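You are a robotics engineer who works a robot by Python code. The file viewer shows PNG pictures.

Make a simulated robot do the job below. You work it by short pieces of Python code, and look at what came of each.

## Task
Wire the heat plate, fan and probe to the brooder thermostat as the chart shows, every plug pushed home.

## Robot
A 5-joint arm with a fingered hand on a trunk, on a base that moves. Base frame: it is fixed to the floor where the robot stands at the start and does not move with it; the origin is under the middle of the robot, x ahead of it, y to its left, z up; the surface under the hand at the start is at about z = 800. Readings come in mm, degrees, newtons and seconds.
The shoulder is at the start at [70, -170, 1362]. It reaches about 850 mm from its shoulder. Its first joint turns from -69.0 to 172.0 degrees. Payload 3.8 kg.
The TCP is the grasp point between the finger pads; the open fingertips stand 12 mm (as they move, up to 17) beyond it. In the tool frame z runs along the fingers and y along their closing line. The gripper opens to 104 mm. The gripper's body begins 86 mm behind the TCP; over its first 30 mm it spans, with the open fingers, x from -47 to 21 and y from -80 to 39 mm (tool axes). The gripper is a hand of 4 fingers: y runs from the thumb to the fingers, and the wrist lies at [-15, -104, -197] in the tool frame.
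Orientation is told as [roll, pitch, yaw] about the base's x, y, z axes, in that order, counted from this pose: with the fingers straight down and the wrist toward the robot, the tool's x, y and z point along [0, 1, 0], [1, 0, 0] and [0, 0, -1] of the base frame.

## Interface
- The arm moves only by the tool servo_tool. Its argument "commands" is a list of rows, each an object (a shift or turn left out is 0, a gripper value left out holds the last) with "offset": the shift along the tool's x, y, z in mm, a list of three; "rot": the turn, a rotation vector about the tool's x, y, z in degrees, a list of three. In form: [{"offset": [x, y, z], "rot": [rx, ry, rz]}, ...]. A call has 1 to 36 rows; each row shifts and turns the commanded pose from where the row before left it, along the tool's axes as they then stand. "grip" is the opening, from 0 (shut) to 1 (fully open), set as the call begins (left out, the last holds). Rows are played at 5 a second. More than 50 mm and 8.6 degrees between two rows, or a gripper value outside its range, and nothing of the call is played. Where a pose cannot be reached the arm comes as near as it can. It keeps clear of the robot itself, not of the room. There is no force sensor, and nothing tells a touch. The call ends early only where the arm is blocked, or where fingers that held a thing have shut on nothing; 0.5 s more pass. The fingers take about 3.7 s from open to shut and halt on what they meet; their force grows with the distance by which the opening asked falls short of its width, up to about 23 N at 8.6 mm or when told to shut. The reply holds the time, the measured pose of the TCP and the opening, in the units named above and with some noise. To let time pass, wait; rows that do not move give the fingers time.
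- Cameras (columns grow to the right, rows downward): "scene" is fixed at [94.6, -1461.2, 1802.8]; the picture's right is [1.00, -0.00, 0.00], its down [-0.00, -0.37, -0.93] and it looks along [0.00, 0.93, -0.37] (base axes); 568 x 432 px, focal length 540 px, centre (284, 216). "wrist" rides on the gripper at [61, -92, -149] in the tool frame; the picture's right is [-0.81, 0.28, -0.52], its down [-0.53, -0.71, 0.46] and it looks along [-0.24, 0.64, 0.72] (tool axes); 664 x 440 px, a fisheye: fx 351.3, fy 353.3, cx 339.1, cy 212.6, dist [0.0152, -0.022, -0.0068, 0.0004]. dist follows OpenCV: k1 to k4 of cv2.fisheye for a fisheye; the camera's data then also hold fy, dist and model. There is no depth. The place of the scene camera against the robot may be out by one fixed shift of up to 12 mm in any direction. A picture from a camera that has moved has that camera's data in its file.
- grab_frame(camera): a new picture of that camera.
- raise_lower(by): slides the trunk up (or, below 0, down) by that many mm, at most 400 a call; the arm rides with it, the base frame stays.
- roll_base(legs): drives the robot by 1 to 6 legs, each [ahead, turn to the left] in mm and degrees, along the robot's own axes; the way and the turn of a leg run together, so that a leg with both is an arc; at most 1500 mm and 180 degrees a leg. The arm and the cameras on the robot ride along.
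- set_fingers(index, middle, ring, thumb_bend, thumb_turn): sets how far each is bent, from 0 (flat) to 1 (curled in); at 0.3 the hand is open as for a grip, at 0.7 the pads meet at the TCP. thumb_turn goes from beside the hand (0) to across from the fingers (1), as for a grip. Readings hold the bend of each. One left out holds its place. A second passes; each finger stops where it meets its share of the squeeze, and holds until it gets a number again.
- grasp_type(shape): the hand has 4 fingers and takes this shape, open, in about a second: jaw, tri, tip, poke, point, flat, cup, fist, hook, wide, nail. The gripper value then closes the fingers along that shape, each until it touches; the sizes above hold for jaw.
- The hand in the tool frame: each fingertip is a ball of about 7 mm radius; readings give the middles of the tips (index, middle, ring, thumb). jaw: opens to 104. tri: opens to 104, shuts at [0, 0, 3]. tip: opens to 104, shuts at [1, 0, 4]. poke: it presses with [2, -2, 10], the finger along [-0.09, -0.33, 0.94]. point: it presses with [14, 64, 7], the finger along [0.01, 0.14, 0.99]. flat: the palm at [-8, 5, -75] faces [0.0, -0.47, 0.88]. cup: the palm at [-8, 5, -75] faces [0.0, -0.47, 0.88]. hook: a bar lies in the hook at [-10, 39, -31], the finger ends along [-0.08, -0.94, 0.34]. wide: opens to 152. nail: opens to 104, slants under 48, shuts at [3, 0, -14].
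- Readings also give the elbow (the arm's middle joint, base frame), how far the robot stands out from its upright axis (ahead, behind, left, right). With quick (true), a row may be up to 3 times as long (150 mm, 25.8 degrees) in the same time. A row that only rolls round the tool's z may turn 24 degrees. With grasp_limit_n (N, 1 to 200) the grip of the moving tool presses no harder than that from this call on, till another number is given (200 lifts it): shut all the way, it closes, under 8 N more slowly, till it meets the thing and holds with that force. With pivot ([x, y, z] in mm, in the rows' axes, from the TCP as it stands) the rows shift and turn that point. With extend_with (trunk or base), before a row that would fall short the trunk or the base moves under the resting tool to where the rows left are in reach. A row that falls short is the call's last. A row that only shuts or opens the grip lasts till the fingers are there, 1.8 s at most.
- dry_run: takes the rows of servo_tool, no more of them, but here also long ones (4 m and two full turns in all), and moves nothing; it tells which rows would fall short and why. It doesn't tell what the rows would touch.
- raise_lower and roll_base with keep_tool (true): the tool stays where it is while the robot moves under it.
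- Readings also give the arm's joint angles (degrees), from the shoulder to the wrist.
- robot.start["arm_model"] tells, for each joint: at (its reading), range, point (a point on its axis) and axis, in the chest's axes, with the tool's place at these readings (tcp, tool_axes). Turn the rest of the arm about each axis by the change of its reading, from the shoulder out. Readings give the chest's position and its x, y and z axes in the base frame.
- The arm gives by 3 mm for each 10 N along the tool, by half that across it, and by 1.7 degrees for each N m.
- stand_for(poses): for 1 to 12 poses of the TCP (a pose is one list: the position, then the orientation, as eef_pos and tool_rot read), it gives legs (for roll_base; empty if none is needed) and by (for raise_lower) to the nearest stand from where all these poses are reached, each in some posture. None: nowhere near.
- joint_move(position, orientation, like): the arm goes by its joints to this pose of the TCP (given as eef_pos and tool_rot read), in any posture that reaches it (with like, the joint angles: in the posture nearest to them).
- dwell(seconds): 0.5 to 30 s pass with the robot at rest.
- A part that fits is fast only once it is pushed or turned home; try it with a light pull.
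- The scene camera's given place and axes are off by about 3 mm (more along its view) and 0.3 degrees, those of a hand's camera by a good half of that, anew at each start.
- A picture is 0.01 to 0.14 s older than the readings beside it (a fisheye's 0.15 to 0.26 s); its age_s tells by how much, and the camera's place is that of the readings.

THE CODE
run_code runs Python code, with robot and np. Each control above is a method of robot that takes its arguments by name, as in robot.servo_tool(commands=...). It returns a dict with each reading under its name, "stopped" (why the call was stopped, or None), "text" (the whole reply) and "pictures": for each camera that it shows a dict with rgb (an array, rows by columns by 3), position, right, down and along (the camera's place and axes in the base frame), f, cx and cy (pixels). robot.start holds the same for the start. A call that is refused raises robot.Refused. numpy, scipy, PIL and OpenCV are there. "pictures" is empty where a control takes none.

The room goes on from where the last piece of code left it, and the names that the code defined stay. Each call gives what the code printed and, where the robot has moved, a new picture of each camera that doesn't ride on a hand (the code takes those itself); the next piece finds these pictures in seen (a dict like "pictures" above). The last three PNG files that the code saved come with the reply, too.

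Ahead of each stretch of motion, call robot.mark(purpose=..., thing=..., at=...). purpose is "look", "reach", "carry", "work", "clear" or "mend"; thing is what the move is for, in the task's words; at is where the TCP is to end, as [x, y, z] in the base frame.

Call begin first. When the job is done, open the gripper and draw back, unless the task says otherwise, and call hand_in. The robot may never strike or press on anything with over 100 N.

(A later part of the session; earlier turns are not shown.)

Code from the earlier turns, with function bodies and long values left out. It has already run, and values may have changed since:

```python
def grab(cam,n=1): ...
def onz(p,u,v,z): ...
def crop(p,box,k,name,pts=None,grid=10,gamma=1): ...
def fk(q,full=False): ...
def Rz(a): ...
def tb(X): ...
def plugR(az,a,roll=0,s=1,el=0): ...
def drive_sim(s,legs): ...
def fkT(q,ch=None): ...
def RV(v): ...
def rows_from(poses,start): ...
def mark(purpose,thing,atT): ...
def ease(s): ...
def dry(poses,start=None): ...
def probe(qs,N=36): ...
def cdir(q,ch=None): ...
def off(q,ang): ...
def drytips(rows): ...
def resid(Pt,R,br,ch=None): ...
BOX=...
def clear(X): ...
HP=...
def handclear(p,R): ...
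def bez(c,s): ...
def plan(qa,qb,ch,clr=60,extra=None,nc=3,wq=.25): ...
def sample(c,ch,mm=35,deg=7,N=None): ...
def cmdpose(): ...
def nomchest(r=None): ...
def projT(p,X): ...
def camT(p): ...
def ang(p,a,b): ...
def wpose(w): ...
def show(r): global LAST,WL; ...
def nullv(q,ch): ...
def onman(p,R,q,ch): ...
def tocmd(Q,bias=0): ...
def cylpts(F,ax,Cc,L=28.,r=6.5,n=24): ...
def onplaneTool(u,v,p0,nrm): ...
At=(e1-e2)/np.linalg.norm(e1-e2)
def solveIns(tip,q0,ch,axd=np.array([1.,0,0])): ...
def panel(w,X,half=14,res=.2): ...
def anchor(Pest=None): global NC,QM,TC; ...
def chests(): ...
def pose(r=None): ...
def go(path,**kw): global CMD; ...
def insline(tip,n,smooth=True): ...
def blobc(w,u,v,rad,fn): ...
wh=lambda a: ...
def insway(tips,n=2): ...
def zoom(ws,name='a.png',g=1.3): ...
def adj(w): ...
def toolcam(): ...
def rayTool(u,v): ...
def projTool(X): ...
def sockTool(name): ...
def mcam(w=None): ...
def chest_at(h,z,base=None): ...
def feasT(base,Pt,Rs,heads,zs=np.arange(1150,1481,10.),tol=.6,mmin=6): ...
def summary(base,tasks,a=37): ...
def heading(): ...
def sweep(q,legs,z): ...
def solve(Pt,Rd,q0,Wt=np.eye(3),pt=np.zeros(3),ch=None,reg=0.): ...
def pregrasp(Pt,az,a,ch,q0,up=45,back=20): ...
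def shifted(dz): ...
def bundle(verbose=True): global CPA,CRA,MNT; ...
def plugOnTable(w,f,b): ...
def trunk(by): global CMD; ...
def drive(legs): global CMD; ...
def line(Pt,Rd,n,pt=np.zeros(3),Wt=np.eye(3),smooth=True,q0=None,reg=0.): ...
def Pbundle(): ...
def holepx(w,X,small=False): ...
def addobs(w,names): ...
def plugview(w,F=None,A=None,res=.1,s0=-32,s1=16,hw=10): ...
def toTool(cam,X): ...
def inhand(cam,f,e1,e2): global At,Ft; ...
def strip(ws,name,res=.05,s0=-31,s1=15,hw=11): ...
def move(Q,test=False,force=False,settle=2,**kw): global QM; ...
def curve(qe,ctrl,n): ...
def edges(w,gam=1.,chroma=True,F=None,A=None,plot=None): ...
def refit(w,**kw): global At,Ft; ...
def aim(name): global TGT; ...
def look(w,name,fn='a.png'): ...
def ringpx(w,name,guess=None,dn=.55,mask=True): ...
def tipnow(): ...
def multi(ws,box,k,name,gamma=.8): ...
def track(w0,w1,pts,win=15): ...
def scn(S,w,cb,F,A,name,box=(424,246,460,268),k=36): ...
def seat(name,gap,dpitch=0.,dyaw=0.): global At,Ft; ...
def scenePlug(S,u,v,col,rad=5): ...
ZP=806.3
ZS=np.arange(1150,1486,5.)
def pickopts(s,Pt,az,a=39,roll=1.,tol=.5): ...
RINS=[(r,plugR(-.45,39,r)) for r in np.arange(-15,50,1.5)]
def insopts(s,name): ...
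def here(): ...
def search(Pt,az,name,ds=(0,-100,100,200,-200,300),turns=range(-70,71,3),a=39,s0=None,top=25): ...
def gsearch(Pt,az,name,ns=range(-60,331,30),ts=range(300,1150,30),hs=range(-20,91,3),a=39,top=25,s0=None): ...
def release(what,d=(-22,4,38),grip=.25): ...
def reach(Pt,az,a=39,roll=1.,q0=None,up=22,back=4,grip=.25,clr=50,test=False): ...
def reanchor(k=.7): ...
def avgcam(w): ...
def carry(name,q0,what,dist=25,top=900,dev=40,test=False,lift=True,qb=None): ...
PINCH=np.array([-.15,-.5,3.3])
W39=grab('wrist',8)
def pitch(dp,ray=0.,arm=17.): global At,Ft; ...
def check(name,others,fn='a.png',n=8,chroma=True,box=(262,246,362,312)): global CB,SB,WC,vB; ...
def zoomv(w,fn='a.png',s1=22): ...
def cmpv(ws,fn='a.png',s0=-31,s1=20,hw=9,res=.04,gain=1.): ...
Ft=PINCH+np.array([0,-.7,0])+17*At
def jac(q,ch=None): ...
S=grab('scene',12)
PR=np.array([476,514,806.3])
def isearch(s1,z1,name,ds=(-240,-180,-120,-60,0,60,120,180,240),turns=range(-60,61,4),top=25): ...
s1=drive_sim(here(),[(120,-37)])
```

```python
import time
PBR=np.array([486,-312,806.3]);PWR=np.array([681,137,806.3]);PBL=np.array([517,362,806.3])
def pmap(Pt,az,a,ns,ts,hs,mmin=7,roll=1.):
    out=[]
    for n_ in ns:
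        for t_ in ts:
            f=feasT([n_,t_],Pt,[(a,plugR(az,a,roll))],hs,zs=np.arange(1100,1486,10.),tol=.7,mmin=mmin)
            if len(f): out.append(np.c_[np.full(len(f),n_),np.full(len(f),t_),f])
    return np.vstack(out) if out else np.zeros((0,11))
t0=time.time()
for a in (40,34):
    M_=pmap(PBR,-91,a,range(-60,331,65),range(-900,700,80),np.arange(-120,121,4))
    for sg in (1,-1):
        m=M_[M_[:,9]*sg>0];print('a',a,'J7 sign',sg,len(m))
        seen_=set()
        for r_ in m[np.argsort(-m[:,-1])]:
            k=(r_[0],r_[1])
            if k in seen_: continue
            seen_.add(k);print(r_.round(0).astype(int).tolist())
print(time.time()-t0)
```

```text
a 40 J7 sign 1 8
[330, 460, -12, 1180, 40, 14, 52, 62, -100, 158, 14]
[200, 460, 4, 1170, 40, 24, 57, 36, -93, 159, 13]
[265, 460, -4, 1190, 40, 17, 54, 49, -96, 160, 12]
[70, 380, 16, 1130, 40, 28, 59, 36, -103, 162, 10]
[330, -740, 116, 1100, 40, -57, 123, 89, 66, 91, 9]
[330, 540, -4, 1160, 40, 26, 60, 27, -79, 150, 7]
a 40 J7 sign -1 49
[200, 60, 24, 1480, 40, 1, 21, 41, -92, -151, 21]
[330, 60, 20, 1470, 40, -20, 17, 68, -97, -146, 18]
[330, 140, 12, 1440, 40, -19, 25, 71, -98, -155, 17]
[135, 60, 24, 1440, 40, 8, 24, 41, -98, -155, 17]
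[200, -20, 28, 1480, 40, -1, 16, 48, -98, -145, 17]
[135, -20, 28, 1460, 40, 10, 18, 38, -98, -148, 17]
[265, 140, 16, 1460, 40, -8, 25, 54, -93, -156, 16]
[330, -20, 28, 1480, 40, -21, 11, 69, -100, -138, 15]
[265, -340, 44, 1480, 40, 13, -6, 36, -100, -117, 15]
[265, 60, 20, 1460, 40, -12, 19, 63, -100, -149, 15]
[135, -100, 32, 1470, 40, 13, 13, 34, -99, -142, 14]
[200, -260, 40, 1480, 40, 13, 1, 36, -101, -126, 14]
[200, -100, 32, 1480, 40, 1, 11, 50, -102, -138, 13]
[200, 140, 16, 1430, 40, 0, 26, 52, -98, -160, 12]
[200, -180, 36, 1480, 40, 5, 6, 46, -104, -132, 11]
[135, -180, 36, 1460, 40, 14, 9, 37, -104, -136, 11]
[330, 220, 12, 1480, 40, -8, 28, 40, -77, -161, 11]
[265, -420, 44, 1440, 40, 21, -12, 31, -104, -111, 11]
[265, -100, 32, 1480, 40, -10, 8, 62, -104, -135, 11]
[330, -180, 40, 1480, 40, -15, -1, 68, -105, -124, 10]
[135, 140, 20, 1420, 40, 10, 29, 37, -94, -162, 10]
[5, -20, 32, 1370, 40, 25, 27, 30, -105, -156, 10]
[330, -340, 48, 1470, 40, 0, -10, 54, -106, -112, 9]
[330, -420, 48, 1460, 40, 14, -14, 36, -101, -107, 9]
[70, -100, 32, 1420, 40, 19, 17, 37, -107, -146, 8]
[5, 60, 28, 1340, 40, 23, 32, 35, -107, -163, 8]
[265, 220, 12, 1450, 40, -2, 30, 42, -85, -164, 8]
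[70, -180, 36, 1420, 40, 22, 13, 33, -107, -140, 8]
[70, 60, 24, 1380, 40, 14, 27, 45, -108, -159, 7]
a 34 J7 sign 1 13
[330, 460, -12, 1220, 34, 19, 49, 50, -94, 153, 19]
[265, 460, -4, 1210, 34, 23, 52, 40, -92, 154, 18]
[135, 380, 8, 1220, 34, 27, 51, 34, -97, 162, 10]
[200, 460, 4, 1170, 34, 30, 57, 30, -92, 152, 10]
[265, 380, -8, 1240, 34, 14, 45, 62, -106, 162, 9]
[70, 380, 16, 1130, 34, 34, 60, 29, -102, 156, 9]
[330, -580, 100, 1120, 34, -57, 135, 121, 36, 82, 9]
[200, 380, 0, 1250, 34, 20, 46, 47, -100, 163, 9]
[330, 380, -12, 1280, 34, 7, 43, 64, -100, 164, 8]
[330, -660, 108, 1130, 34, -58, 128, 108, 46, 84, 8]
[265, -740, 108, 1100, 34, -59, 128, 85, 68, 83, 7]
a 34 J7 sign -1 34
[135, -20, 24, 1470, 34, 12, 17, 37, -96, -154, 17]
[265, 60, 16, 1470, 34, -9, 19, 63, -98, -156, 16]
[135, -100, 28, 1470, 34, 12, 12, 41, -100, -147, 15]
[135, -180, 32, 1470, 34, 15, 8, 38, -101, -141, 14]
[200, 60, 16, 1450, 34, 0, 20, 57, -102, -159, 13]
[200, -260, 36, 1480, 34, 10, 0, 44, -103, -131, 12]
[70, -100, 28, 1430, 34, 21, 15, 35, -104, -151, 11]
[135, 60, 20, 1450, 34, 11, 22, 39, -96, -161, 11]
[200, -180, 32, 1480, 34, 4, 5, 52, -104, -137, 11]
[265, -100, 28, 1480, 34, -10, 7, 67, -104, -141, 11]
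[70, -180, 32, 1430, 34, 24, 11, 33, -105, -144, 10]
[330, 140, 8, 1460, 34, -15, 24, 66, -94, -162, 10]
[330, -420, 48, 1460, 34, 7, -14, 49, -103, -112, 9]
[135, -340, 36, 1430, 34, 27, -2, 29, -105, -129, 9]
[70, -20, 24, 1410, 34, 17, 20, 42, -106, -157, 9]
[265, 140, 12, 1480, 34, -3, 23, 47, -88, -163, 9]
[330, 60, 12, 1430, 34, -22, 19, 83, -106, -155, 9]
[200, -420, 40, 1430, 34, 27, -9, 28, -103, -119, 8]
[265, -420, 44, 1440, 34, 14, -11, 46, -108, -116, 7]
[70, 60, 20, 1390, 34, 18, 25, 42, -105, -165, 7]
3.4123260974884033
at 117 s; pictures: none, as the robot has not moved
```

```python
print(ZS[[0,-1]])
o=gsearch(PBR,-91.5,'fan',ns=range(150,331,20),ts=range(380,560,20),hs=np.arange(-20,20,1.5),a=39,top=0)
o.sort(key=lambda x:-min(x[2][-1],16)*10+abs(x[2][1]-x[3][1])/3+np.linalg.norm(x[1][:2]-here()[:2])/10)
for c_,s,f,g in o[:25]: print(s.round(1),'pick',f[1:].round(0),'ins',g[1:].round(0))
for az in (88,65):
    M_=pmap(PBL,az,40,range(0,331,80),range(500,950,80),np.arange(-60,61,3),mmin=12);m=M_[M_[:,9]>0];seen_=set();print(az)
    for r_ in m[np.argsort(-m[:,-1])]:
        k=(r_[0],r_[1])
        if k in seen_: continue
        seen_.add(k);print(r_.round(0).astype(int).tolist())
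```

```text
[1150. 1485.]
118
[230. 480.   1.] pick [1155.   39.   25.   58.   37.  -93.  155.   17.] ins [1155.   24.   23.   18.  103.  -96.  109.   19.]
[250. 480.  -2.] pick [1155.   39.   23.   57.   43.  -95.  155.   17.] ins [1155.   26.   22.   15.  106.  -98.  107.   17.]
[270. 500.  -2.] pick [1160.   39.   25.   58.   36.  -89.  154.   16.] ins [1160.   22.   19.   19.  109.  -97.  107.   18.]
[270. 480.  -5.] pick [1155.   39.   22.   56.   47.  -97.  155.   17.] ins [1155.   27.   22.   12.  108.  -99.  105.   16.]
[290. 500.  -5.] pick [1160.   39.   23.   57.   41.  -91.  153.   19.] ins [1160.   24.   18.   16.  112.  -98.  105.   17.]
[290.  500.   -3.5] pick [1180.   39.   23.   57.   37.  -87.  155.   17.] ins [1175.   22.   16.   17.  111.  -96.  107.   19.]
[290.  480.   -6.5] pick [1175.   39.   20.   54.   48.  -95.  156.   16.] ins [1180.   28.   17.   11.  109.  -96.  105.   19.]
[310. 500.  -8.] pick [1155.   39.   22.   56.   46.  -94.  152.   20.] ins [1155.   26.   18.   13.  114. -100.  103.   15.]
[310. 500.  -5.] pick [1200.   39.   21.   55.   36.  -85.  156.   16.] ins [1200.   24.   12.   16.  112.  -92.  107.   23.]
[310. 520.  -5.] pick [1155.   39.   25.   59.   36.  -87.  151.   16.] ins [1155.   20.   15.   19.  116.  -99.  105.   16.]
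[270.  480.   -3.5] pick [1180.   39.   22.   55.   42.  -93.  157.   15.] ins [1180.   27.   18.   14.  107.  -95.  108.   20.]
[310.  500.   -6.5] pick [1180.   39.   21.   55.   41.  -89.  154.   18.] ins [1175.   24.   15.   14.  114.  -97.  104.   18.]
[330. 500.  -8.] pick [1195.   39.   20.   55.   42.  -88.  155.   17.] ins [1195.   26.   11.   14.  115.  -94.  105.   21.]
[330.  500.   -9.5] pick [1175.   39.   20.   55.   46.  -91.  153.   19.] ins [1175.   26.   14.   11.  116.  -97.  102.   18.]
[330. 480. -11.] pick [1180.   39.   18.   53.   54.  -96.  155.   17.] ins [1180.   30.   14.    7.  115.  -98.  102.   17.]
[330. 520.  -8.] pick [1155.   39.   24.   58.   41.  -89.  151.   21.] ins [1155.   21.   15.   16.  118. -100.  102.   15.]
[250.  480.   -0.5] pick [1180.   39.   23.   56.   37.  -90.  157.   15.] ins [1185.   26.   19.   17.  104.  -93.  110.   22.]
[330.  520.   -6.5] pick [1175.   39.   23.   57.   36.  -85.  152.   16.] ins [1175.   21.   12.   18.  117.  -96.  105.   19.]
[310.  480.   -9.5] pick [1165.   39.   19.   54.   53.  -98.  155.   17.] ins [1185.   30.   16.    8.  111.  -96.  103.   19.]
[310. 480.  -8.] pick [1195.   39.   19.   53.   47.  -93.  157.   15.] ins [1195.   28.   14.   10.  111.  -94.  104.   21.]
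[330.  500.   -6.5] pick [1215.   39.   20.   54.   36.  -83.  156.   16.] ins [1210.   24.    9.   15.  114.  -91.  106.   24.]
[250.  460.   -3.5] pick [1170.   39.   21.   54.   48.  -98.  157.   15.] ins [1170.   30.   22.   11.  104.  -96.  108.   19.]
[190.  460.    5.5] pick [1160.   39.   26.   58.   34.  -93.  158.   14.] ins [1160.   24.   26.   20.   97.  -94.  112.   21.]
[290. 460.  -8.] pick [1180.   39.   18.   53.   54.  -99.  157.   15.] ins [1180.   32.   18.    7.  109.  -96.  104.   19.]
[290. 480.  -5.] pick [1200.   39.   20.   54.   42.  -90.  158.   14.] ins [1200.   27.   15.   12.  108.  -92.  107.   23.]
88
[0, 500, 48, 1430, 40, -30, 38, 57, 21, 98, 36]
[80, 500, 45, 1470, 40, -30, 30, 55, 24, 88, 35]
[0, 580, 45, 1400, 40, -35, 44, 54, 30, 103, 31]
[80, 580, 42, 1440, 40, -35, 36, 54, 32, 93, 31]
[160, 500, 42, 1480, 40, -35, 24, 61, 25, 81, 31]
[160, 580, 39, 1460, 40, -38, 30, 56, 33, 86, 28]
[0, 660, 9, 1100, 40, -39, 100, 98, 15, 136, 27]
[80, 660, 39, 1400, 40, -40, 44, 50, 40, 99, 26]
[240, 580, 39, 1480, 40, -41, 23, 51, 40, 79, 25]
[240, 500, 39, 1480, 40, -41, 18, 65, 27, 73, 25]
[0, 740, 36, 1300, 40, -40, 60, 44, 49, 113, 24]
[80, 820, 3, 1120, 40, -43, 95, 75, 43, 126, 23]
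[160, 660, 39, 1440, 40, -39, 35, 43, 47, 90, 23]
[240, 660, 36, 1450, 40, -43, 30, 46, 49, 84, 23]
[0, 820, 27, 1200, 40, -43, 74, 42, 57, 121, 22]
[80, 740, 33, 1340, 40, -44, 54, 49, 47, 105, 22]
[80, 900, 12, 1120, 40, -44, 86, 45, 66, 124, 22]
[160, 740, 33, 1380, 40, -45, 45, 45, 52, 97, 21]
[320, 580, 36, 1480, 40, -45, 19, 52, 44, 72, 21]
[240, 820, -15, 1130, 40, -46, 100, 91, 39, 117, 20]
[320, 740, -27, 1120, 40, -47, 105, 113, 25, 114, 19]
[320, 660, 36, 1460, 40, -45, 24, 39, 57, 77, 19]
[320, 500, 36, 1470, 40, -48, 13, 69, 29, 66, 18]
[160, 900, 9, 1180, 40, -48, 80, 50, 63, 115, 18]
[320, 820, -24, 1130, 40, -48, 103, 95, 41, 113, 18]
[160, 820, 15, 1270, 40, -49, 68, 60, 49, 107, 17]
[320, 900, -18, 1130, 40, -50, 98, 73, 58, 112, 16]
[240, 900, 12, 1240, 40, -51, 69, 44, 69, 105, 15]
[240, 740, 24, 1370, 40, -52, 47, 60, 46, 92, 14]
65
[0, 500, 30, 1430, 40, -18, 26, 70, -5, 88, 48]
[80, 500, 24, 1440, 40, -23, 20, 77, -4, 80, 43]
[0, 580, 30, 1410, 40, -24, 36, 69, 1, 98, 42]
[80, 580, 27, 1470, 40, -23, 27, 59, 12, 88, 39]
[0, 660, 30, 1390, 40, -28, 44, 63, 11, 107, 38]
[80, 660, 27, 1440, 40, -28, 36, 58, 18, 97, 38]
[160, 580, 21, 1470, 40, -30, 23, 67, 12, 81, 36]
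[160, 500, 18, 1430, 40, -31, 16, 86, -4, 72, 35]
[0, 740, 30, 1360, 40, -32, 51, 54, 23, 115, 34]
[160, 660, 21, 1450, 40, -33, 32, 63, 19, 90, 33]
[80, 740, 24, 1390, 40, -33, 46, 58, 23, 106, 33]
[240, 500, 18, 1480, 40, -34, 10, 74, 11, 67, 32]
[240, 580, 18, 1480, 40, -35, 19, 67, 18, 76, 31]
[240, 660, 18, 1470, 40, -36, 27, 60, 27, 84, 30]
[0, 820, 24, 1280, 40, -37, 64, 55, 28, 124, 29]
[160, 740, 18, 1400, 40, -38, 43, 64, 23, 100, 28]
[160, 820, 18, 1370, 40, -38, 50, 52, 36, 106, 28]
[80, 820, 24, 1350, 40, -35, 53, 47, 36, 113, 27]
[160, 900, -12, 1100, 40, -40, 99, 84, 28, 136, 26]
[80, 900, 18, 1260, 40, -39, 66, 46, 43, 123, 26]
[240, 820, 15, 1390, 40, -41, 45, 50, 41, 100, 25]
[320, 500, 15, 1480, 40, -41, 7, 73, 18, 62, 25]
[320, 740, 15, 1450, 40, -41, 32, 50, 42, 87, 25]
[240, 740, 15, 1420, 40, -41, 39, 63, 30, 93, 25]
[320, 580, 15, 1480, 40, -41, 16, 67, 25, 71, 25]
[320, 660, 15, 1470, 40, -42, 25, 60, 33, 79, 24]
[0, 900, 21, 1200, 40, -39, 74, 44, 42, 132, 24]
[320, 900, -27, 1120, 40, -42, 98, 90, 32, 125, 24]
[320, 820, 12, 1400, 40, -44, 42, 48, 48, 95, 22]
[240, 900, 6, 1300, 40, -44, 62, 55, 44, 110, 22]
at 117 s; pictures: none, as the robot has not moved
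```

```python
print(BOX)
P,R=pose();mark('clear','white plug in SENSOR port',P+[-55,-5,105])
Q=[QM,QM]+[solve(P+d,R,QM,ch=TC,reg=.6)[0] for d in ([-1,1,4],[-6,3,16],[-16,4,38],[-31,1,67],[-45,-3,91],[-53,-5,102],[-55,-5,105])]
print(Q[-1]);move(Q,grip=.26,settle=0)
print(sweep(QM,[(0,-55.5),(170,0)],1292))
W54=grab('wrist',8);crop(W54,(100,0,500,440),3,'a.png',grid=50)
```

```text
[(856, 945, 296, 548, 925), (856, 930, 145, 230, 975), (856, 910, 15, 80, 895), (875, 895, 38, 58, 972), (856, 1000, 595, 870, 955), (570, 778, -72, 70, 832), (1000, 1060, 130, 560, 1275), (430, 900, 885, 1200, 870), (480, 720, -760, -500, 1250), (835, 1100, -470, -55, 1050), (433, 1500, -760, 1300, 800)]
[   5.9    41.16  107.18 -112.    153.79]
  offset model [ 0.49  8.78 -4.5  -0.35 -0.24 -0.12] rest [ 0.02 -0.01 -0.02  0.    0.    0.  ]
t 119.8 stop None tcpT [781.08 505.41 949.67] (read [-0.76  0.63  0.63] ) w 28.2 q [   5.5   41.2  107.3 -111.7  153.9] chestT [ 113.59  485.94 1292.3 ] trunk 198.0 hT 50.4
  tilt [ 0.79 -0.01] tips [0.0, 21.1, 4.1] [1.0, -20.7, 2.5] []
  minus want: cam [-0.33 -0.36 -1.42] eef [-1.1   0.28 -0.78] fk [-0.75 -0.66 -1.62] rot [ 0.   -0.02  0.14] dq [-0.4   0.04  0.12  0.3   0.11]
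[[777. 426. 951.  68.]
 [764. 348. 951.  81.]
 [741. 272. 951. 106.]
 [709. 199. 951. 129.]
 [668. 131. 951. 114.]
 [620.  68. 951.  98.]
 [564.  11. 951. 105.]
 [502. -38. 951. 122.]
 [523. -40. 951. 113.]
 [545. -42. 951. 107.]
 [566. -44. 951. 105.]
 [587. -46. 951. 102.]
 [608. -48. 951.  98.]
 [629. -49. 951.  97.]
 [650. -51. 951.  97.]
 [672. -53. 951.  97.]]
at 120 s; pictures: scene, a.png
```

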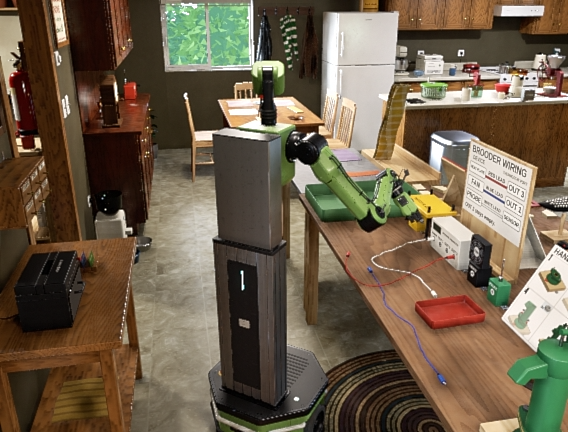

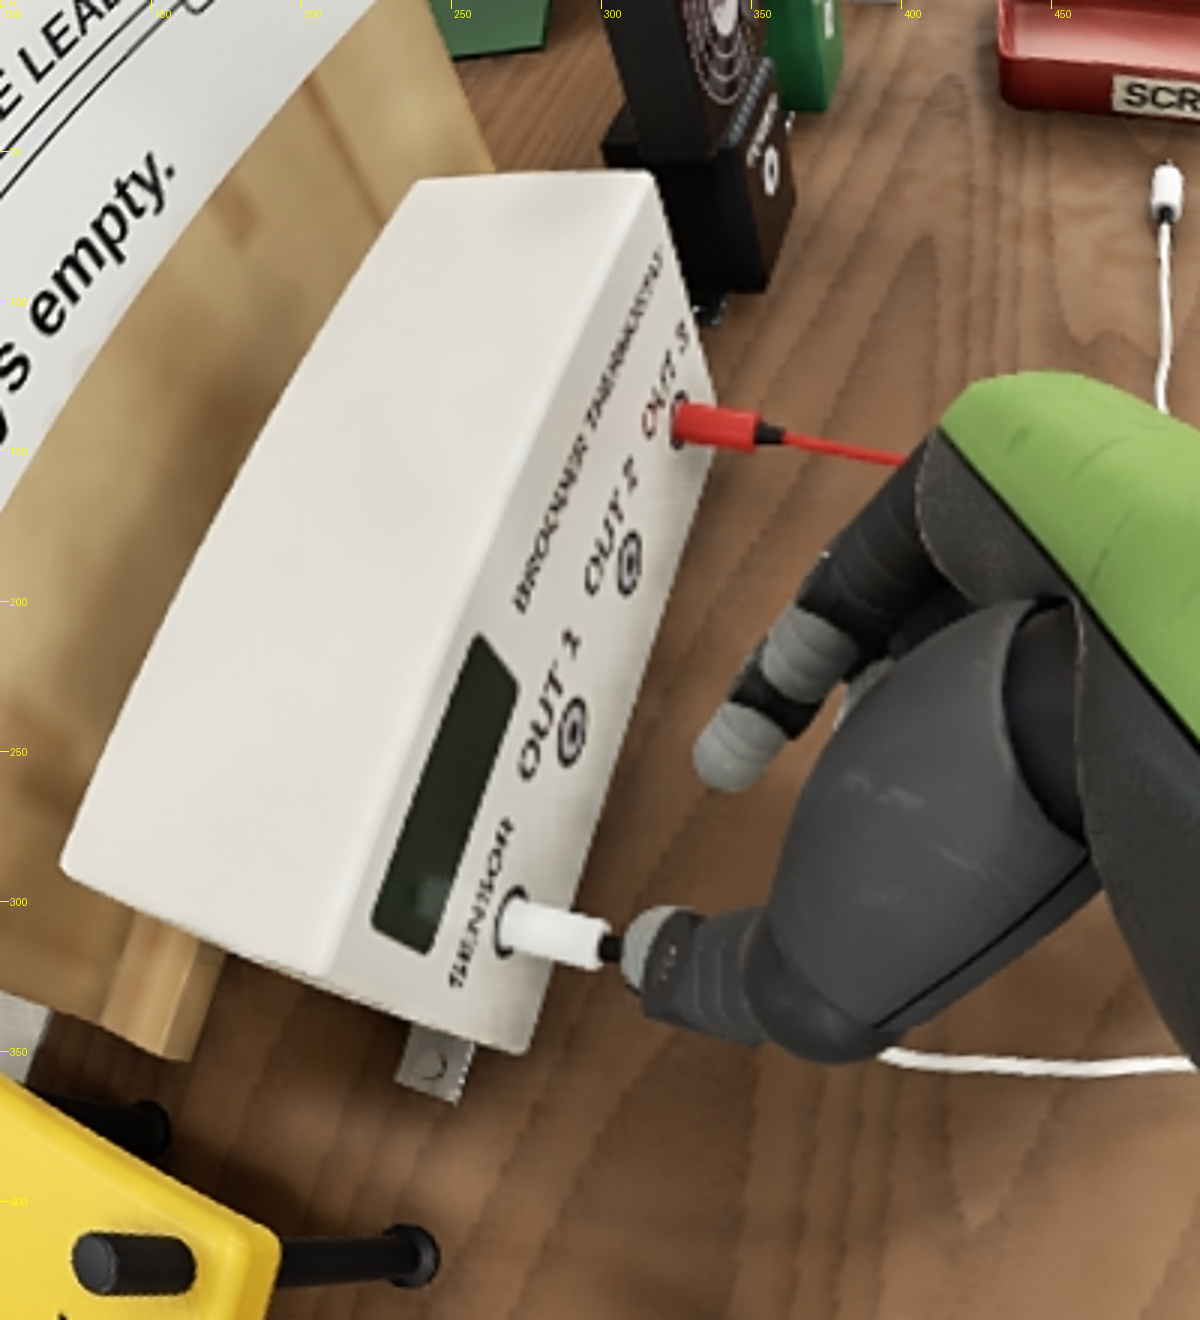

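```python
def armpts(q,ch):
    p,R,pts,ax=fk(np.array(q,float),True);return (ch[1]@pts.T).T+ch[0]
print(armpts([22,56,41,-89,155],chest_at(-5,1180,np.array([295,490]))).round(0), armpts([16,17,111,-96,107],chest_at(-5,1180,np.array([295,490]))).round(0))
legs=[(0,-52.5),(172,-3)]
s_=drive_sim(here(),legs);print(s_);f=pickopts(s_,PBR,-91.5,40);print(f.round(0))
mark('reach','blue lead plug (right end)',PBR+[0,0,5])
drive(legs)
print(here());print(pickopts(here(),PBR,-91.5,40).round(0))
W55=grab('wrist',8);crop(W55,(0,0,664,440),2,'a.png',grid=50,pts=projT(adj(W55),PBR))
```

```text
[[ 340.  386. 1181.]
 [ 334.  317. 1181.]
 [ 409.   27. 1018.]
 [ 593. -183.  961.]
 [ 561. -211.  926.]] [[ 340.  386. 1181.]
 [ 334.  317. 1181.]
 [ 447.  207.  879.]
 [ 691.  207. 1026.]
 [ 718.  189.  982.]]
[296.91 488.18  -5.1 ]
[[  -5. 1195.   40.   19.   54.   42.  -89.  158.   14.]]
t 124.2 stop None tcpT [660.54 -53.98 950.03] (read [ 1.34  0.5  -0.53] ) w 28.2 q [   5.7   41.1  107.1 -111.8  154.1] chestT [ 271.51  489.49 1291.6 ] trunk 198.0 hT -5.57
  base [ 290.47  486.51 1290.17] tilt [0.84 0.01]
[290.47 486.51  -5.57]
[[  -6. 1175.   40.   20.   55.   46.  -93.  157.   15.]
 [  -6. 1180.   40.   20.   55.   44.  -92.  157.   15.]]
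at 124 s; pictures: scene, a.png
```

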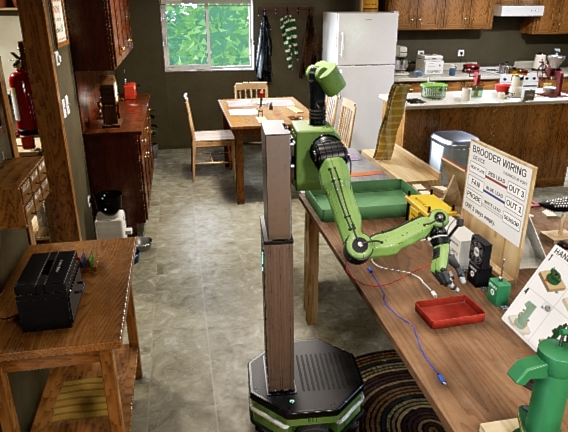

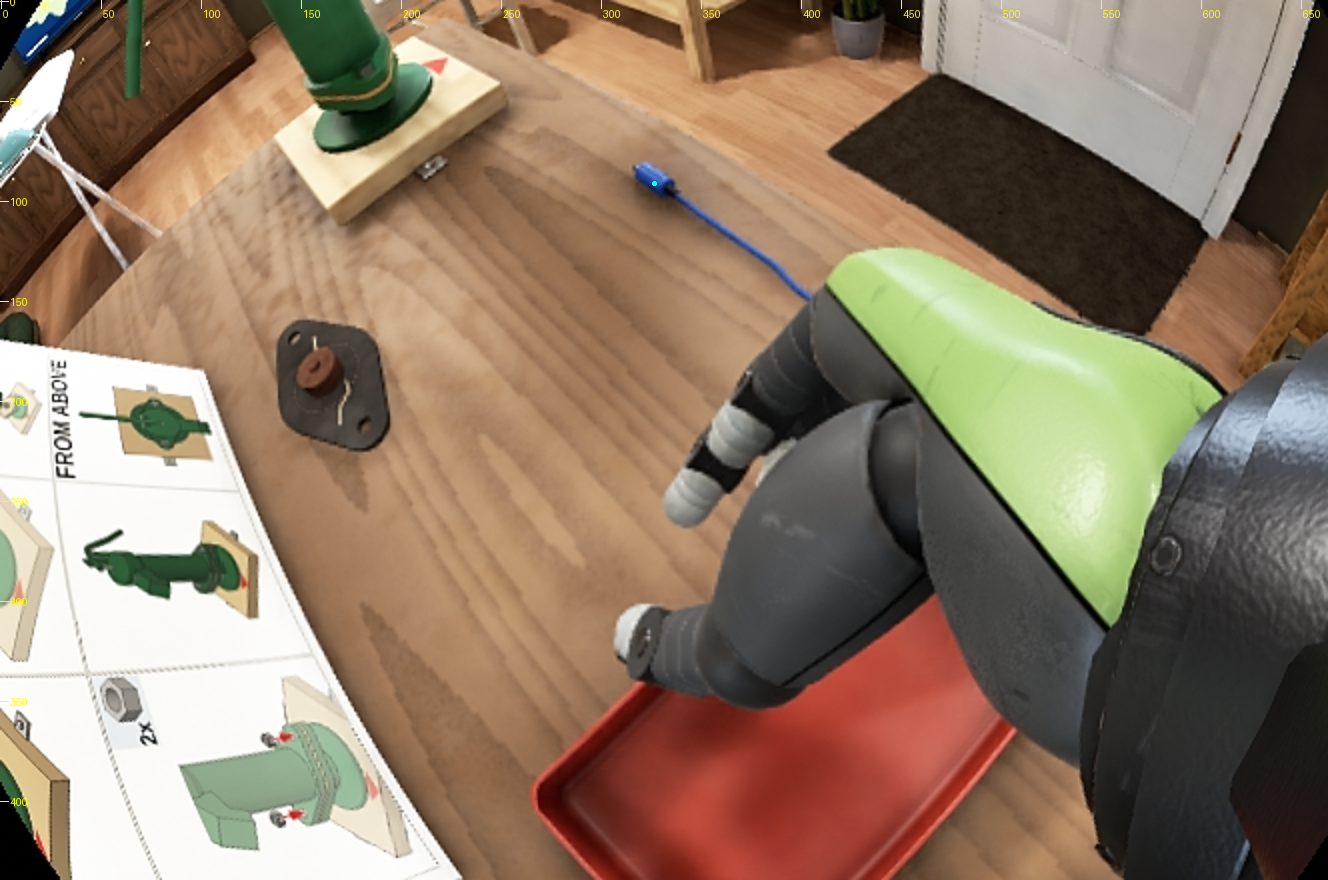

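```python
PINL,PINR=9.5,2.6
dz=-112
qg,_,_,ep,er=solve(PBR+[0,0,2],plugR(-91.5,40,1),np.array([20,55,45,-92,157.]),pt=PINCH,ch=shifted(dz));print(qg,er)
qb=solve(PBR+[0,4,22],plugR(-91.5,40,1),qg,pt=PINCH,ch=shifted(dz),reg=.5)[0];print(qb)
c=plan(QM,qb,TC,clr=70);Q=sample(c,TC);print(np.array([[*fkT(q,TC)[0],handclear(*fkT(q,TC)).min()] for q in Q]).round(0).tolist())
move(Q)
W56=grab('wrist',8);u=projT(adj(W56),PBR);print(u);crop(W56,(0,0,664,440),2,'a.png',grid=50,pts=u)
u=projT(adj(W55),PBR);crop(W55,(u[0]-25,u[1]-20,u[0]+35,u[1]+25),16,'b.png',grid=5)
```

```text
[ 19.94  54.93  45.01 -92.35 156.74] [ 0.05 -0.23  0.14]
[ 20.22  55.98  47.84 -97.08 156.  ]
[[660.0, -64.0, 947.0, 93.0], [655.0, -84.0, 941.0, 88.0], [644.0, -113.0, 936.0, 85.0], [629.0, -141.0, 934.0, 90.0], [612.0, -167.0, 933.0, 102.0], [593.0, -192.0, 934.0, 117.0], [573.0, -217.0, 934.0, 119.0], [553.0, -241.0, 935.0, 120.0], [532.0, -265.0, 936.0, 121.0], [509.0, -287.0, 939.0, 124.0], [493.0, -300.0, 941.0, 126.0], [484.0, -306.0, 943.0, 128.0]]
  offset model [ 8.36  6.61 -3.72 -0.35  0.15 -0.13] rest [ 0.14 -0.31  0.53  0.14 -0.03  0.06]
t 127.1 stop None tcpT [ 484.26 -307.24  942.28] (read [ 0.96  0.89 -0.68] ) w 28.2 q [ 20.4  56.1  47.4 -96.8 155.8] chestT [ 273.07  487.65 1292.9 ] trunk 198.0 hT -5.57
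  tilt [0.79 0.01] tips [0.0, 21.1, 4.1] [1.0, -20.7, 2.5] []
  minus want: cam [ 0.3  -1.4  -0.63] eef [ 1.26 -0.51 -1.32] fk [-1.21 -1.55  0.49] rot [ 0.14 -0.08 -0.01] dq [ 0.18  0.12 -0.44  0.28 -0.2 ]
[351.55 365.53]
at 127 s; pictures: scene, a.png, b.png
```

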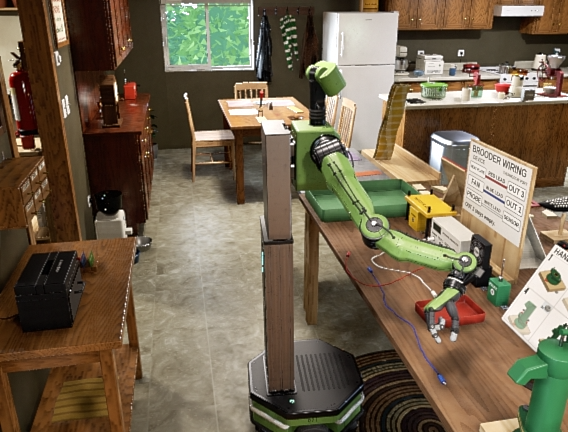

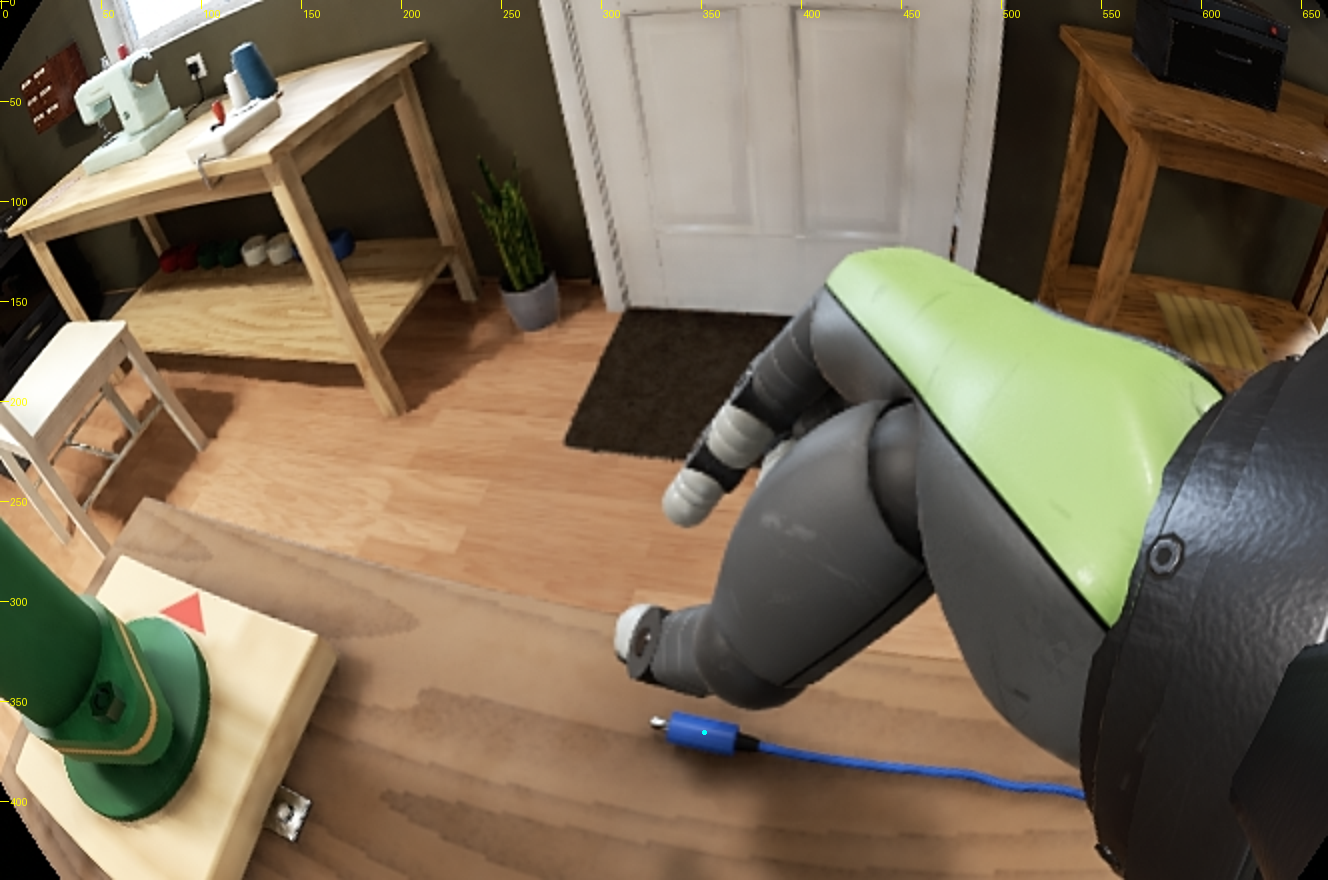

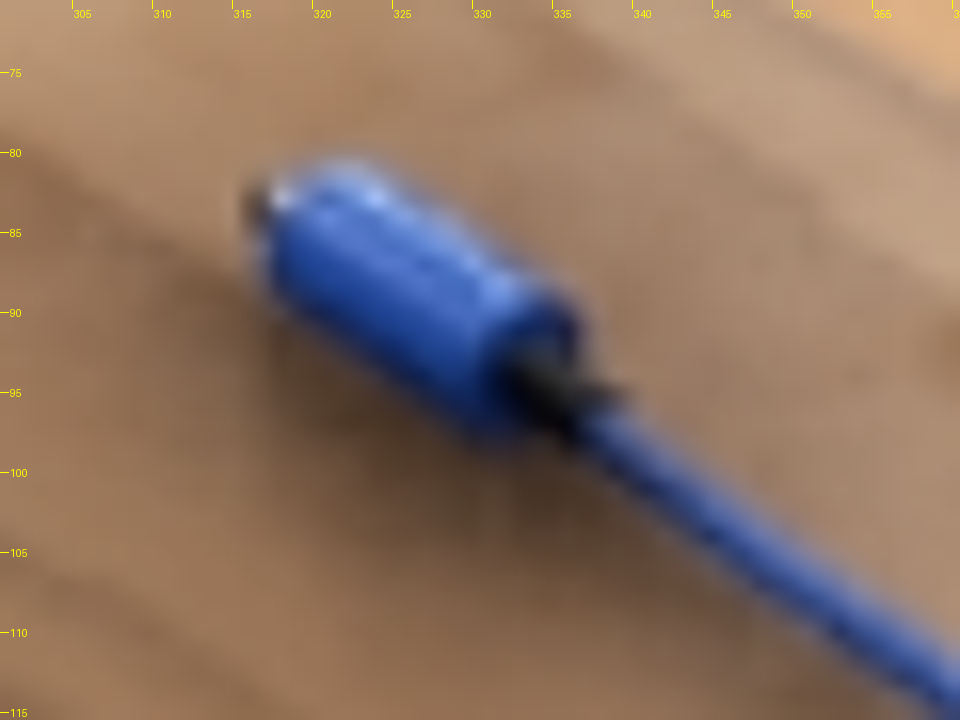

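```python
from scipy.optimize import minimize
def colmask(w,col):
    a=w['rgb'].astype(float)
    return {'blue':(a[...,2]-a[...,0])/(a.sum(2)+30),'red':(a[...,0]-1.6*a[...,1])/(a.sum(2)+30),'white':a.min(2)/255}[col]
def tablepts(cam,F,A,n=16):
    return projT(cam,cylpts(F,A,camT(cam)[0]))
cam=avgcam(W56)
F,A,az=plugOnTable(cam,(335,363.2),(368.5,369.7))
print(tb(onz(cam,326,361.3,ZP)),tb(onz(cam,379,372.3,ZP)),tb(onz(cam,420,379.5,803)))
crop(W56,(315,345,395,390),14,'a.png',grid=5,pts=np.vstack([tablepts(cam,F,A),projT(cam,F+PINL*A),projT(cam,F-37*A)]))
```

```text
plug mid [ 487.47 -311.27  806.3 ] len 29.2 az -91.4
[ 486.93 -333.88  806.3 ] [ 488.69 -287.62  806.3 ] [ 489.24 -252.87  803.  ]
at 127 s; pictures: a.png
```

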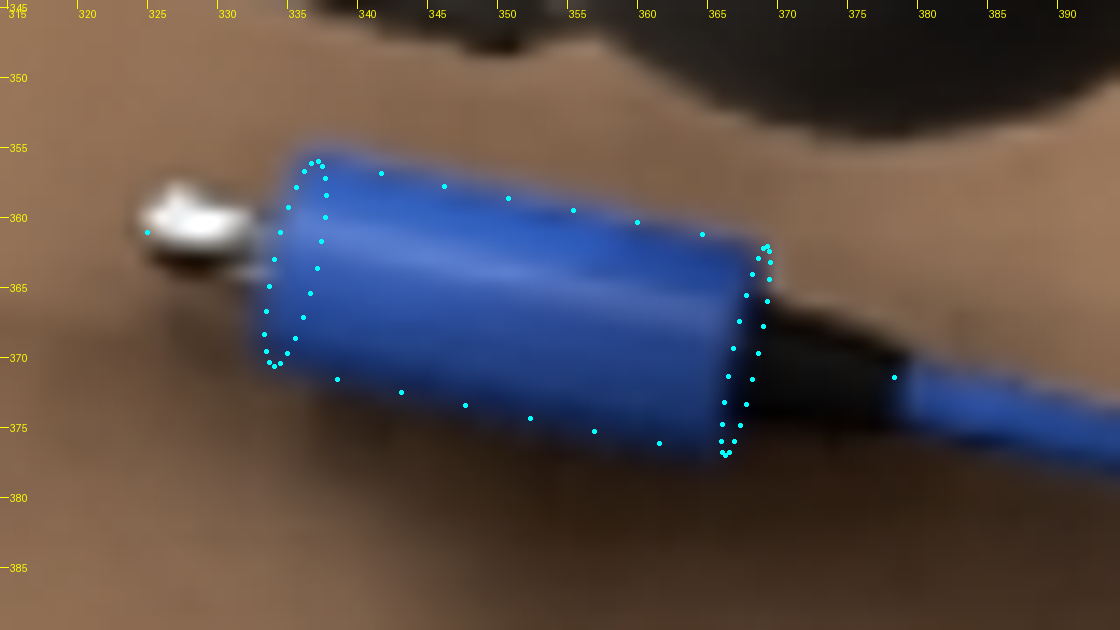

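```python
def bestdz(Pt,az,a,roll,q0,rng_):
    o=[]
    for dz in rng_:
        q,_,_,ep,er=solve(Pt,plugR(az,a,roll),np.array(q0,float),pt=PINCH,ch=shifted(dz));o.append((np.linalg.norm(er),dz,q,er))
    o.sort(key=lambda x:x[0]);print(o[0]);return o[0][1]
Fb=np.array([487.4,-311.8,806.3])+14*Rz(-92.5)[:,0]
dz=bestdz(Fb-17*Rz(-92.5)[:,0],-92.5,41,1.2,qg,range(-130,-90,2))
P,R=pose();print('pinch after',P+R@PINCH+TC[1][:,2]*dz)
dz=max(dz,-116)
trunk(dz)
W57=grab('wrist',8);cam=avgcam(W57);crop(W57,(260,220,420,360),6,'a.png',pts=tablepts(cam,Fb,Rz(-92.5)[:,0]))
P,R=pose();print(P+R@PINCH)
```

```text
(np.float64(0.037659462141162295), -124, array([ 19.4 ,  55.33,  47.42, -94.99, 158.07]), array([ 0.01, -0.03,  0.02]))
pinch after [ 486.18 -308.02  816.3 ]
t 129.0 stop None tcpT [ 485.73 -308.15  826.48] (read [ 0.86  0.5  -0.58] ) w 28.2 q [ 20.5  56.1  47.3 -96.6 155.7] chestT [ 272.72  489.96 1177.3 ] trunk 314.0 hT -5.57
[ 486.57 -309.91  823.56]
at 129 s; pictures: scene, a.png
```

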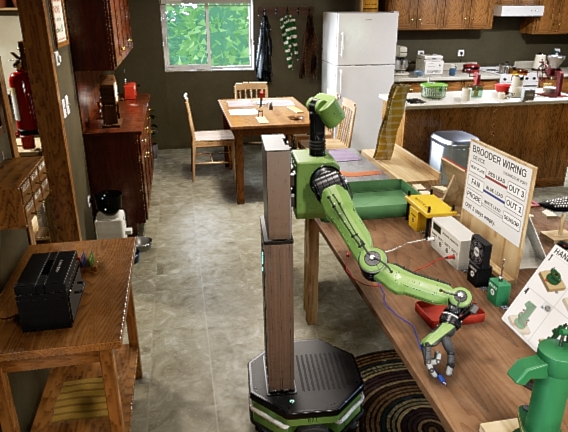

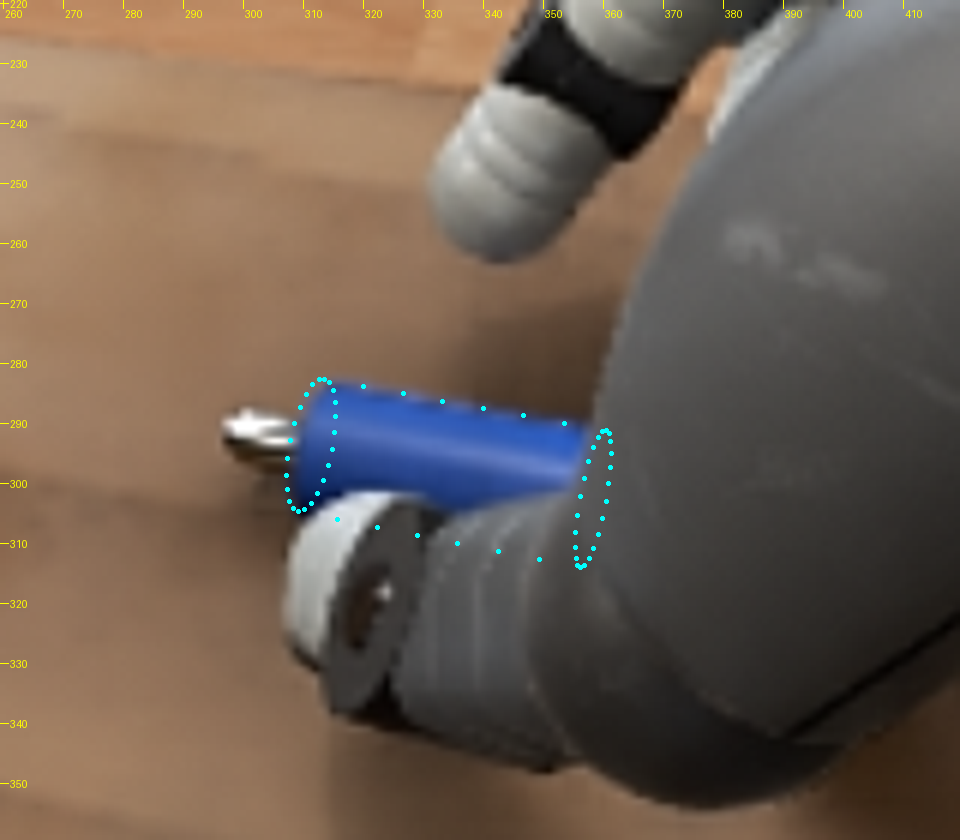

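```python
A_=Rz(-92.5)[:,0];Fm=tb(onz(mcam(W57),311.4,293.7,ZP));print(Fm,Fb)
Pt=Fm-17*A_;Pt[2]=806.6
move(line(Pt,plugR(-92.3,41,1.),4,pt=PINCH,Wt=np.diag([1,2,.6])))
W58=grab('wrist',8);cam=avgcam(W58);crop(W58,(260,220,420,360),6,'a.png',pts=np.vstack([tablepts(cam,Fb,A_),projTool(PINCH)]))
```

```text
[ 486.8  -325.83  806.3 ] [ 486.79 -325.79  806.3 ]
  end q [ 18.79  54.97  47.14 -93.82 158.05] pos err [-0.  0.  0.] rot err [ 0.1  -0.09  0.63]
  offset model [ 9.61 -7.73 -3.44 -0.05  0.26 -0.16] rest [-2.11  0.96  1.46 -0.05 -0.   -0.07]
t 130.7 stop None tcpT [ 485.37 -308.04  812.6 ] (read [0.71 1.42 0.2 ] ) w 25.4 q [ 18.7  55.2  47.2 -93.9 158. ] chestT [ 273.74  489.45 1177.2 ] trunk 314.0 hT -5.58
  tilt [ 0.83 -0.05] tips [0.0, 21.1, 4.1] [0.4, -21.3, 2.8] []
  minus want: cam [-1.68 -1.26  3.42] eef [-0.97  0.16  3.62] fk [-1.44 -1.35  2.11] rot [-0.27  0.28 -0.07] dq [-0.09  0.23  0.06 -0.08 -0.05]
at 131 s; pictures: scene, a.png
```

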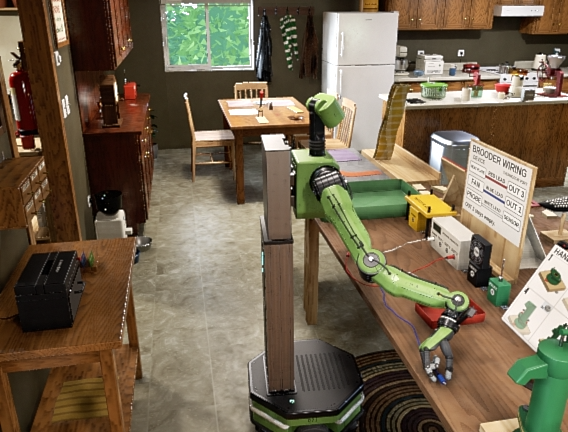

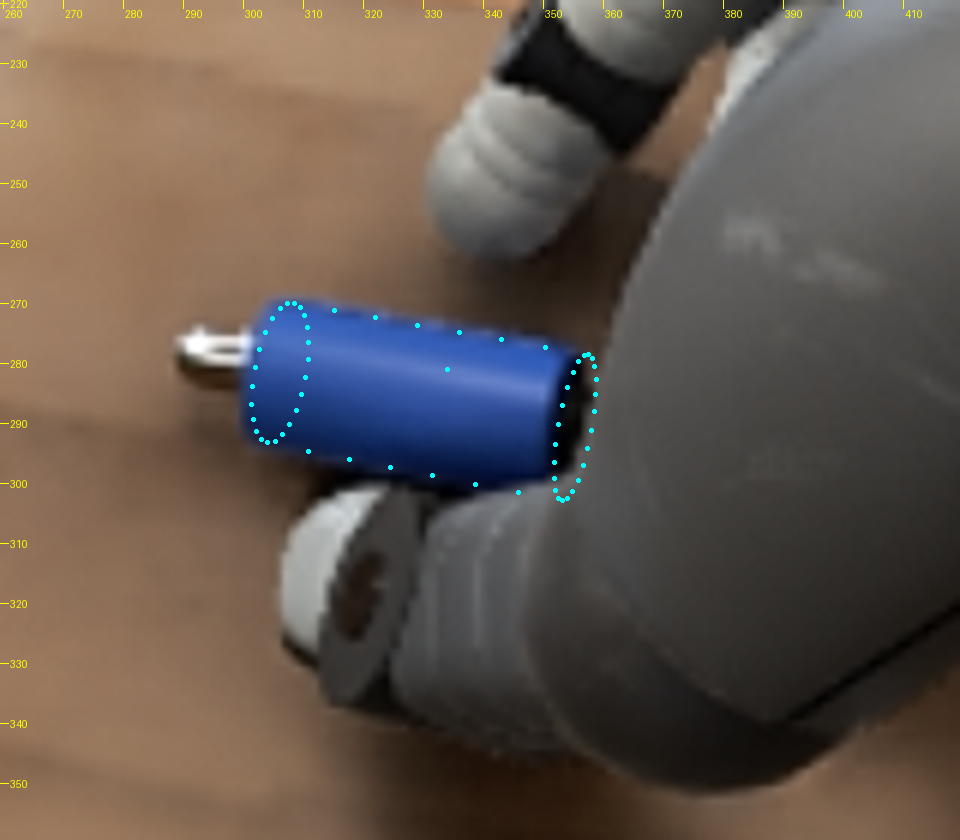

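```python
print(HP)
print(track(W57,W58,[(320,318),(343,250),(385,260),(355,232)]))
S=grab('scene',16);P,R=wpose(W58);ft=np.array(LAST['fingertips'])
crop(S,(405,335,470,395),16,'a.png',grid=5,gamma=.8,pts=projT(S,np.vstack([P+ft@R.T,Fb])))
print((P+ft@R.T),(P+HP[:,:3]@R.T)[:,2]-HP[:,3])
```

```text
[[   0.    0.    3.   12.]
 [   0.   35.  -50.   15.]
 [ -35.   28.  -28.   14.]
 [   0.  -40.  -70.   20.]
 [  61.  -92. -149.   25.]
 [ -15. -104. -197.   45.]
 [ -15.  -30. -110.   40.]]
[[-0.30000001192092896, -2.4000000953674316], [-1.7999999523162842, -1.7999999523162842], [5.800000190734863, -131.10000610351562], [-0.800000011920929, -0.6000000238418579]]
[[ 464.25 -310.11  809.22]
 [ 490.01 -269.5   842.74]
 [ 494.39 -252.76  837.47]
 [ 506.62 -310.83  811.07]] [798.35 834.73 796.24 845.86 941.22 907.49 845.95]
at 131 s; pictures: a.png
```

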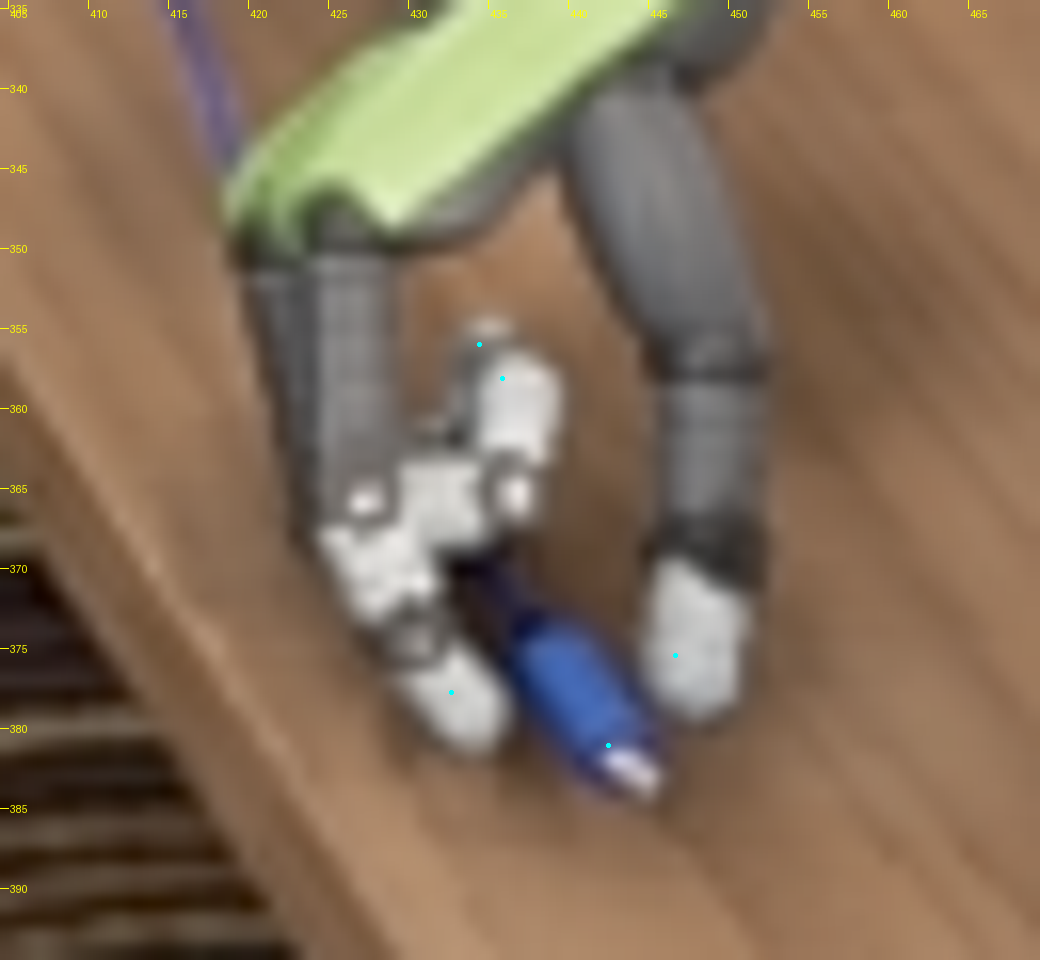

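```python
inhand(avgcam(W58),(304.6,281.2),(307,269.2),(354,277.3));refit(W58);refit(W58);print(Ft,At,(Ft-PINCH)@At,Ft+At*((PINCH-Ft)@At))
move([QM]*5,grip=0,grasp_limit_n=8,settle=0)
print(LAST['gripper_width'],LAST['bend'])
W59=grab('wrist',8);cmpv([W58,W59,W39],hw=12,s1=14)
```

```text
Ft [10.44 -1.46 17.67] At [75.27  1.05 65.82] az -92.3 nearest to pinch [-2.67 -1.64  6.2 ] front ahead 17.4
vc 0.05 r 6.94 rear top-front top 0.16 | s0 -0.05 slope -0.8 angle 22.8 model 21.4 apex 0.12 rms 0.07
vc -0.05 r 6.92 rear top-front top 0.01 | s0 -0.09 slope -0.8 angle 22.2 model 21.4 apex -0.00 rms 0.08
[10.54 -1.42 17.73] [0.76 0.02 0.65] 17.50973997474634 [-2.69 -1.74  6.26]
  offset model [ 9.6  -7.49 -4.06 -0.07  0.26 -0.16] rest [-2.1   0.96  1.46 -0.05 -0.   -0.07]
t 132.6 stop None tcpT [ 484.74 -306.6   811.  ] (read [ 0.68 -1.32 -0.  ] ) w 10.8 q [ 18.7  55.2  47.2 -94.  158.1] chestT [ 273.86  489.02 1177.2 ] trunk 314.0 hT -5.57
  tilt [ 0.82 -0.03] tips [0.9, 10.8, 3.7] [1.1, -12.0, 1.7] []
  minus want: cam [-2.31  0.18  1.82] eef [-1.64 -1.14  1.82] fk [-1.78 -1.16  2.19] rot [-0.15  0.08 -0.21] dq [-0.09  0.23  0.06 -0.18  0.05]
10.8 [0.66, 0.99, 1.0, 0.66, 1.0]
at 133 s; pictures: scene, a.png
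```

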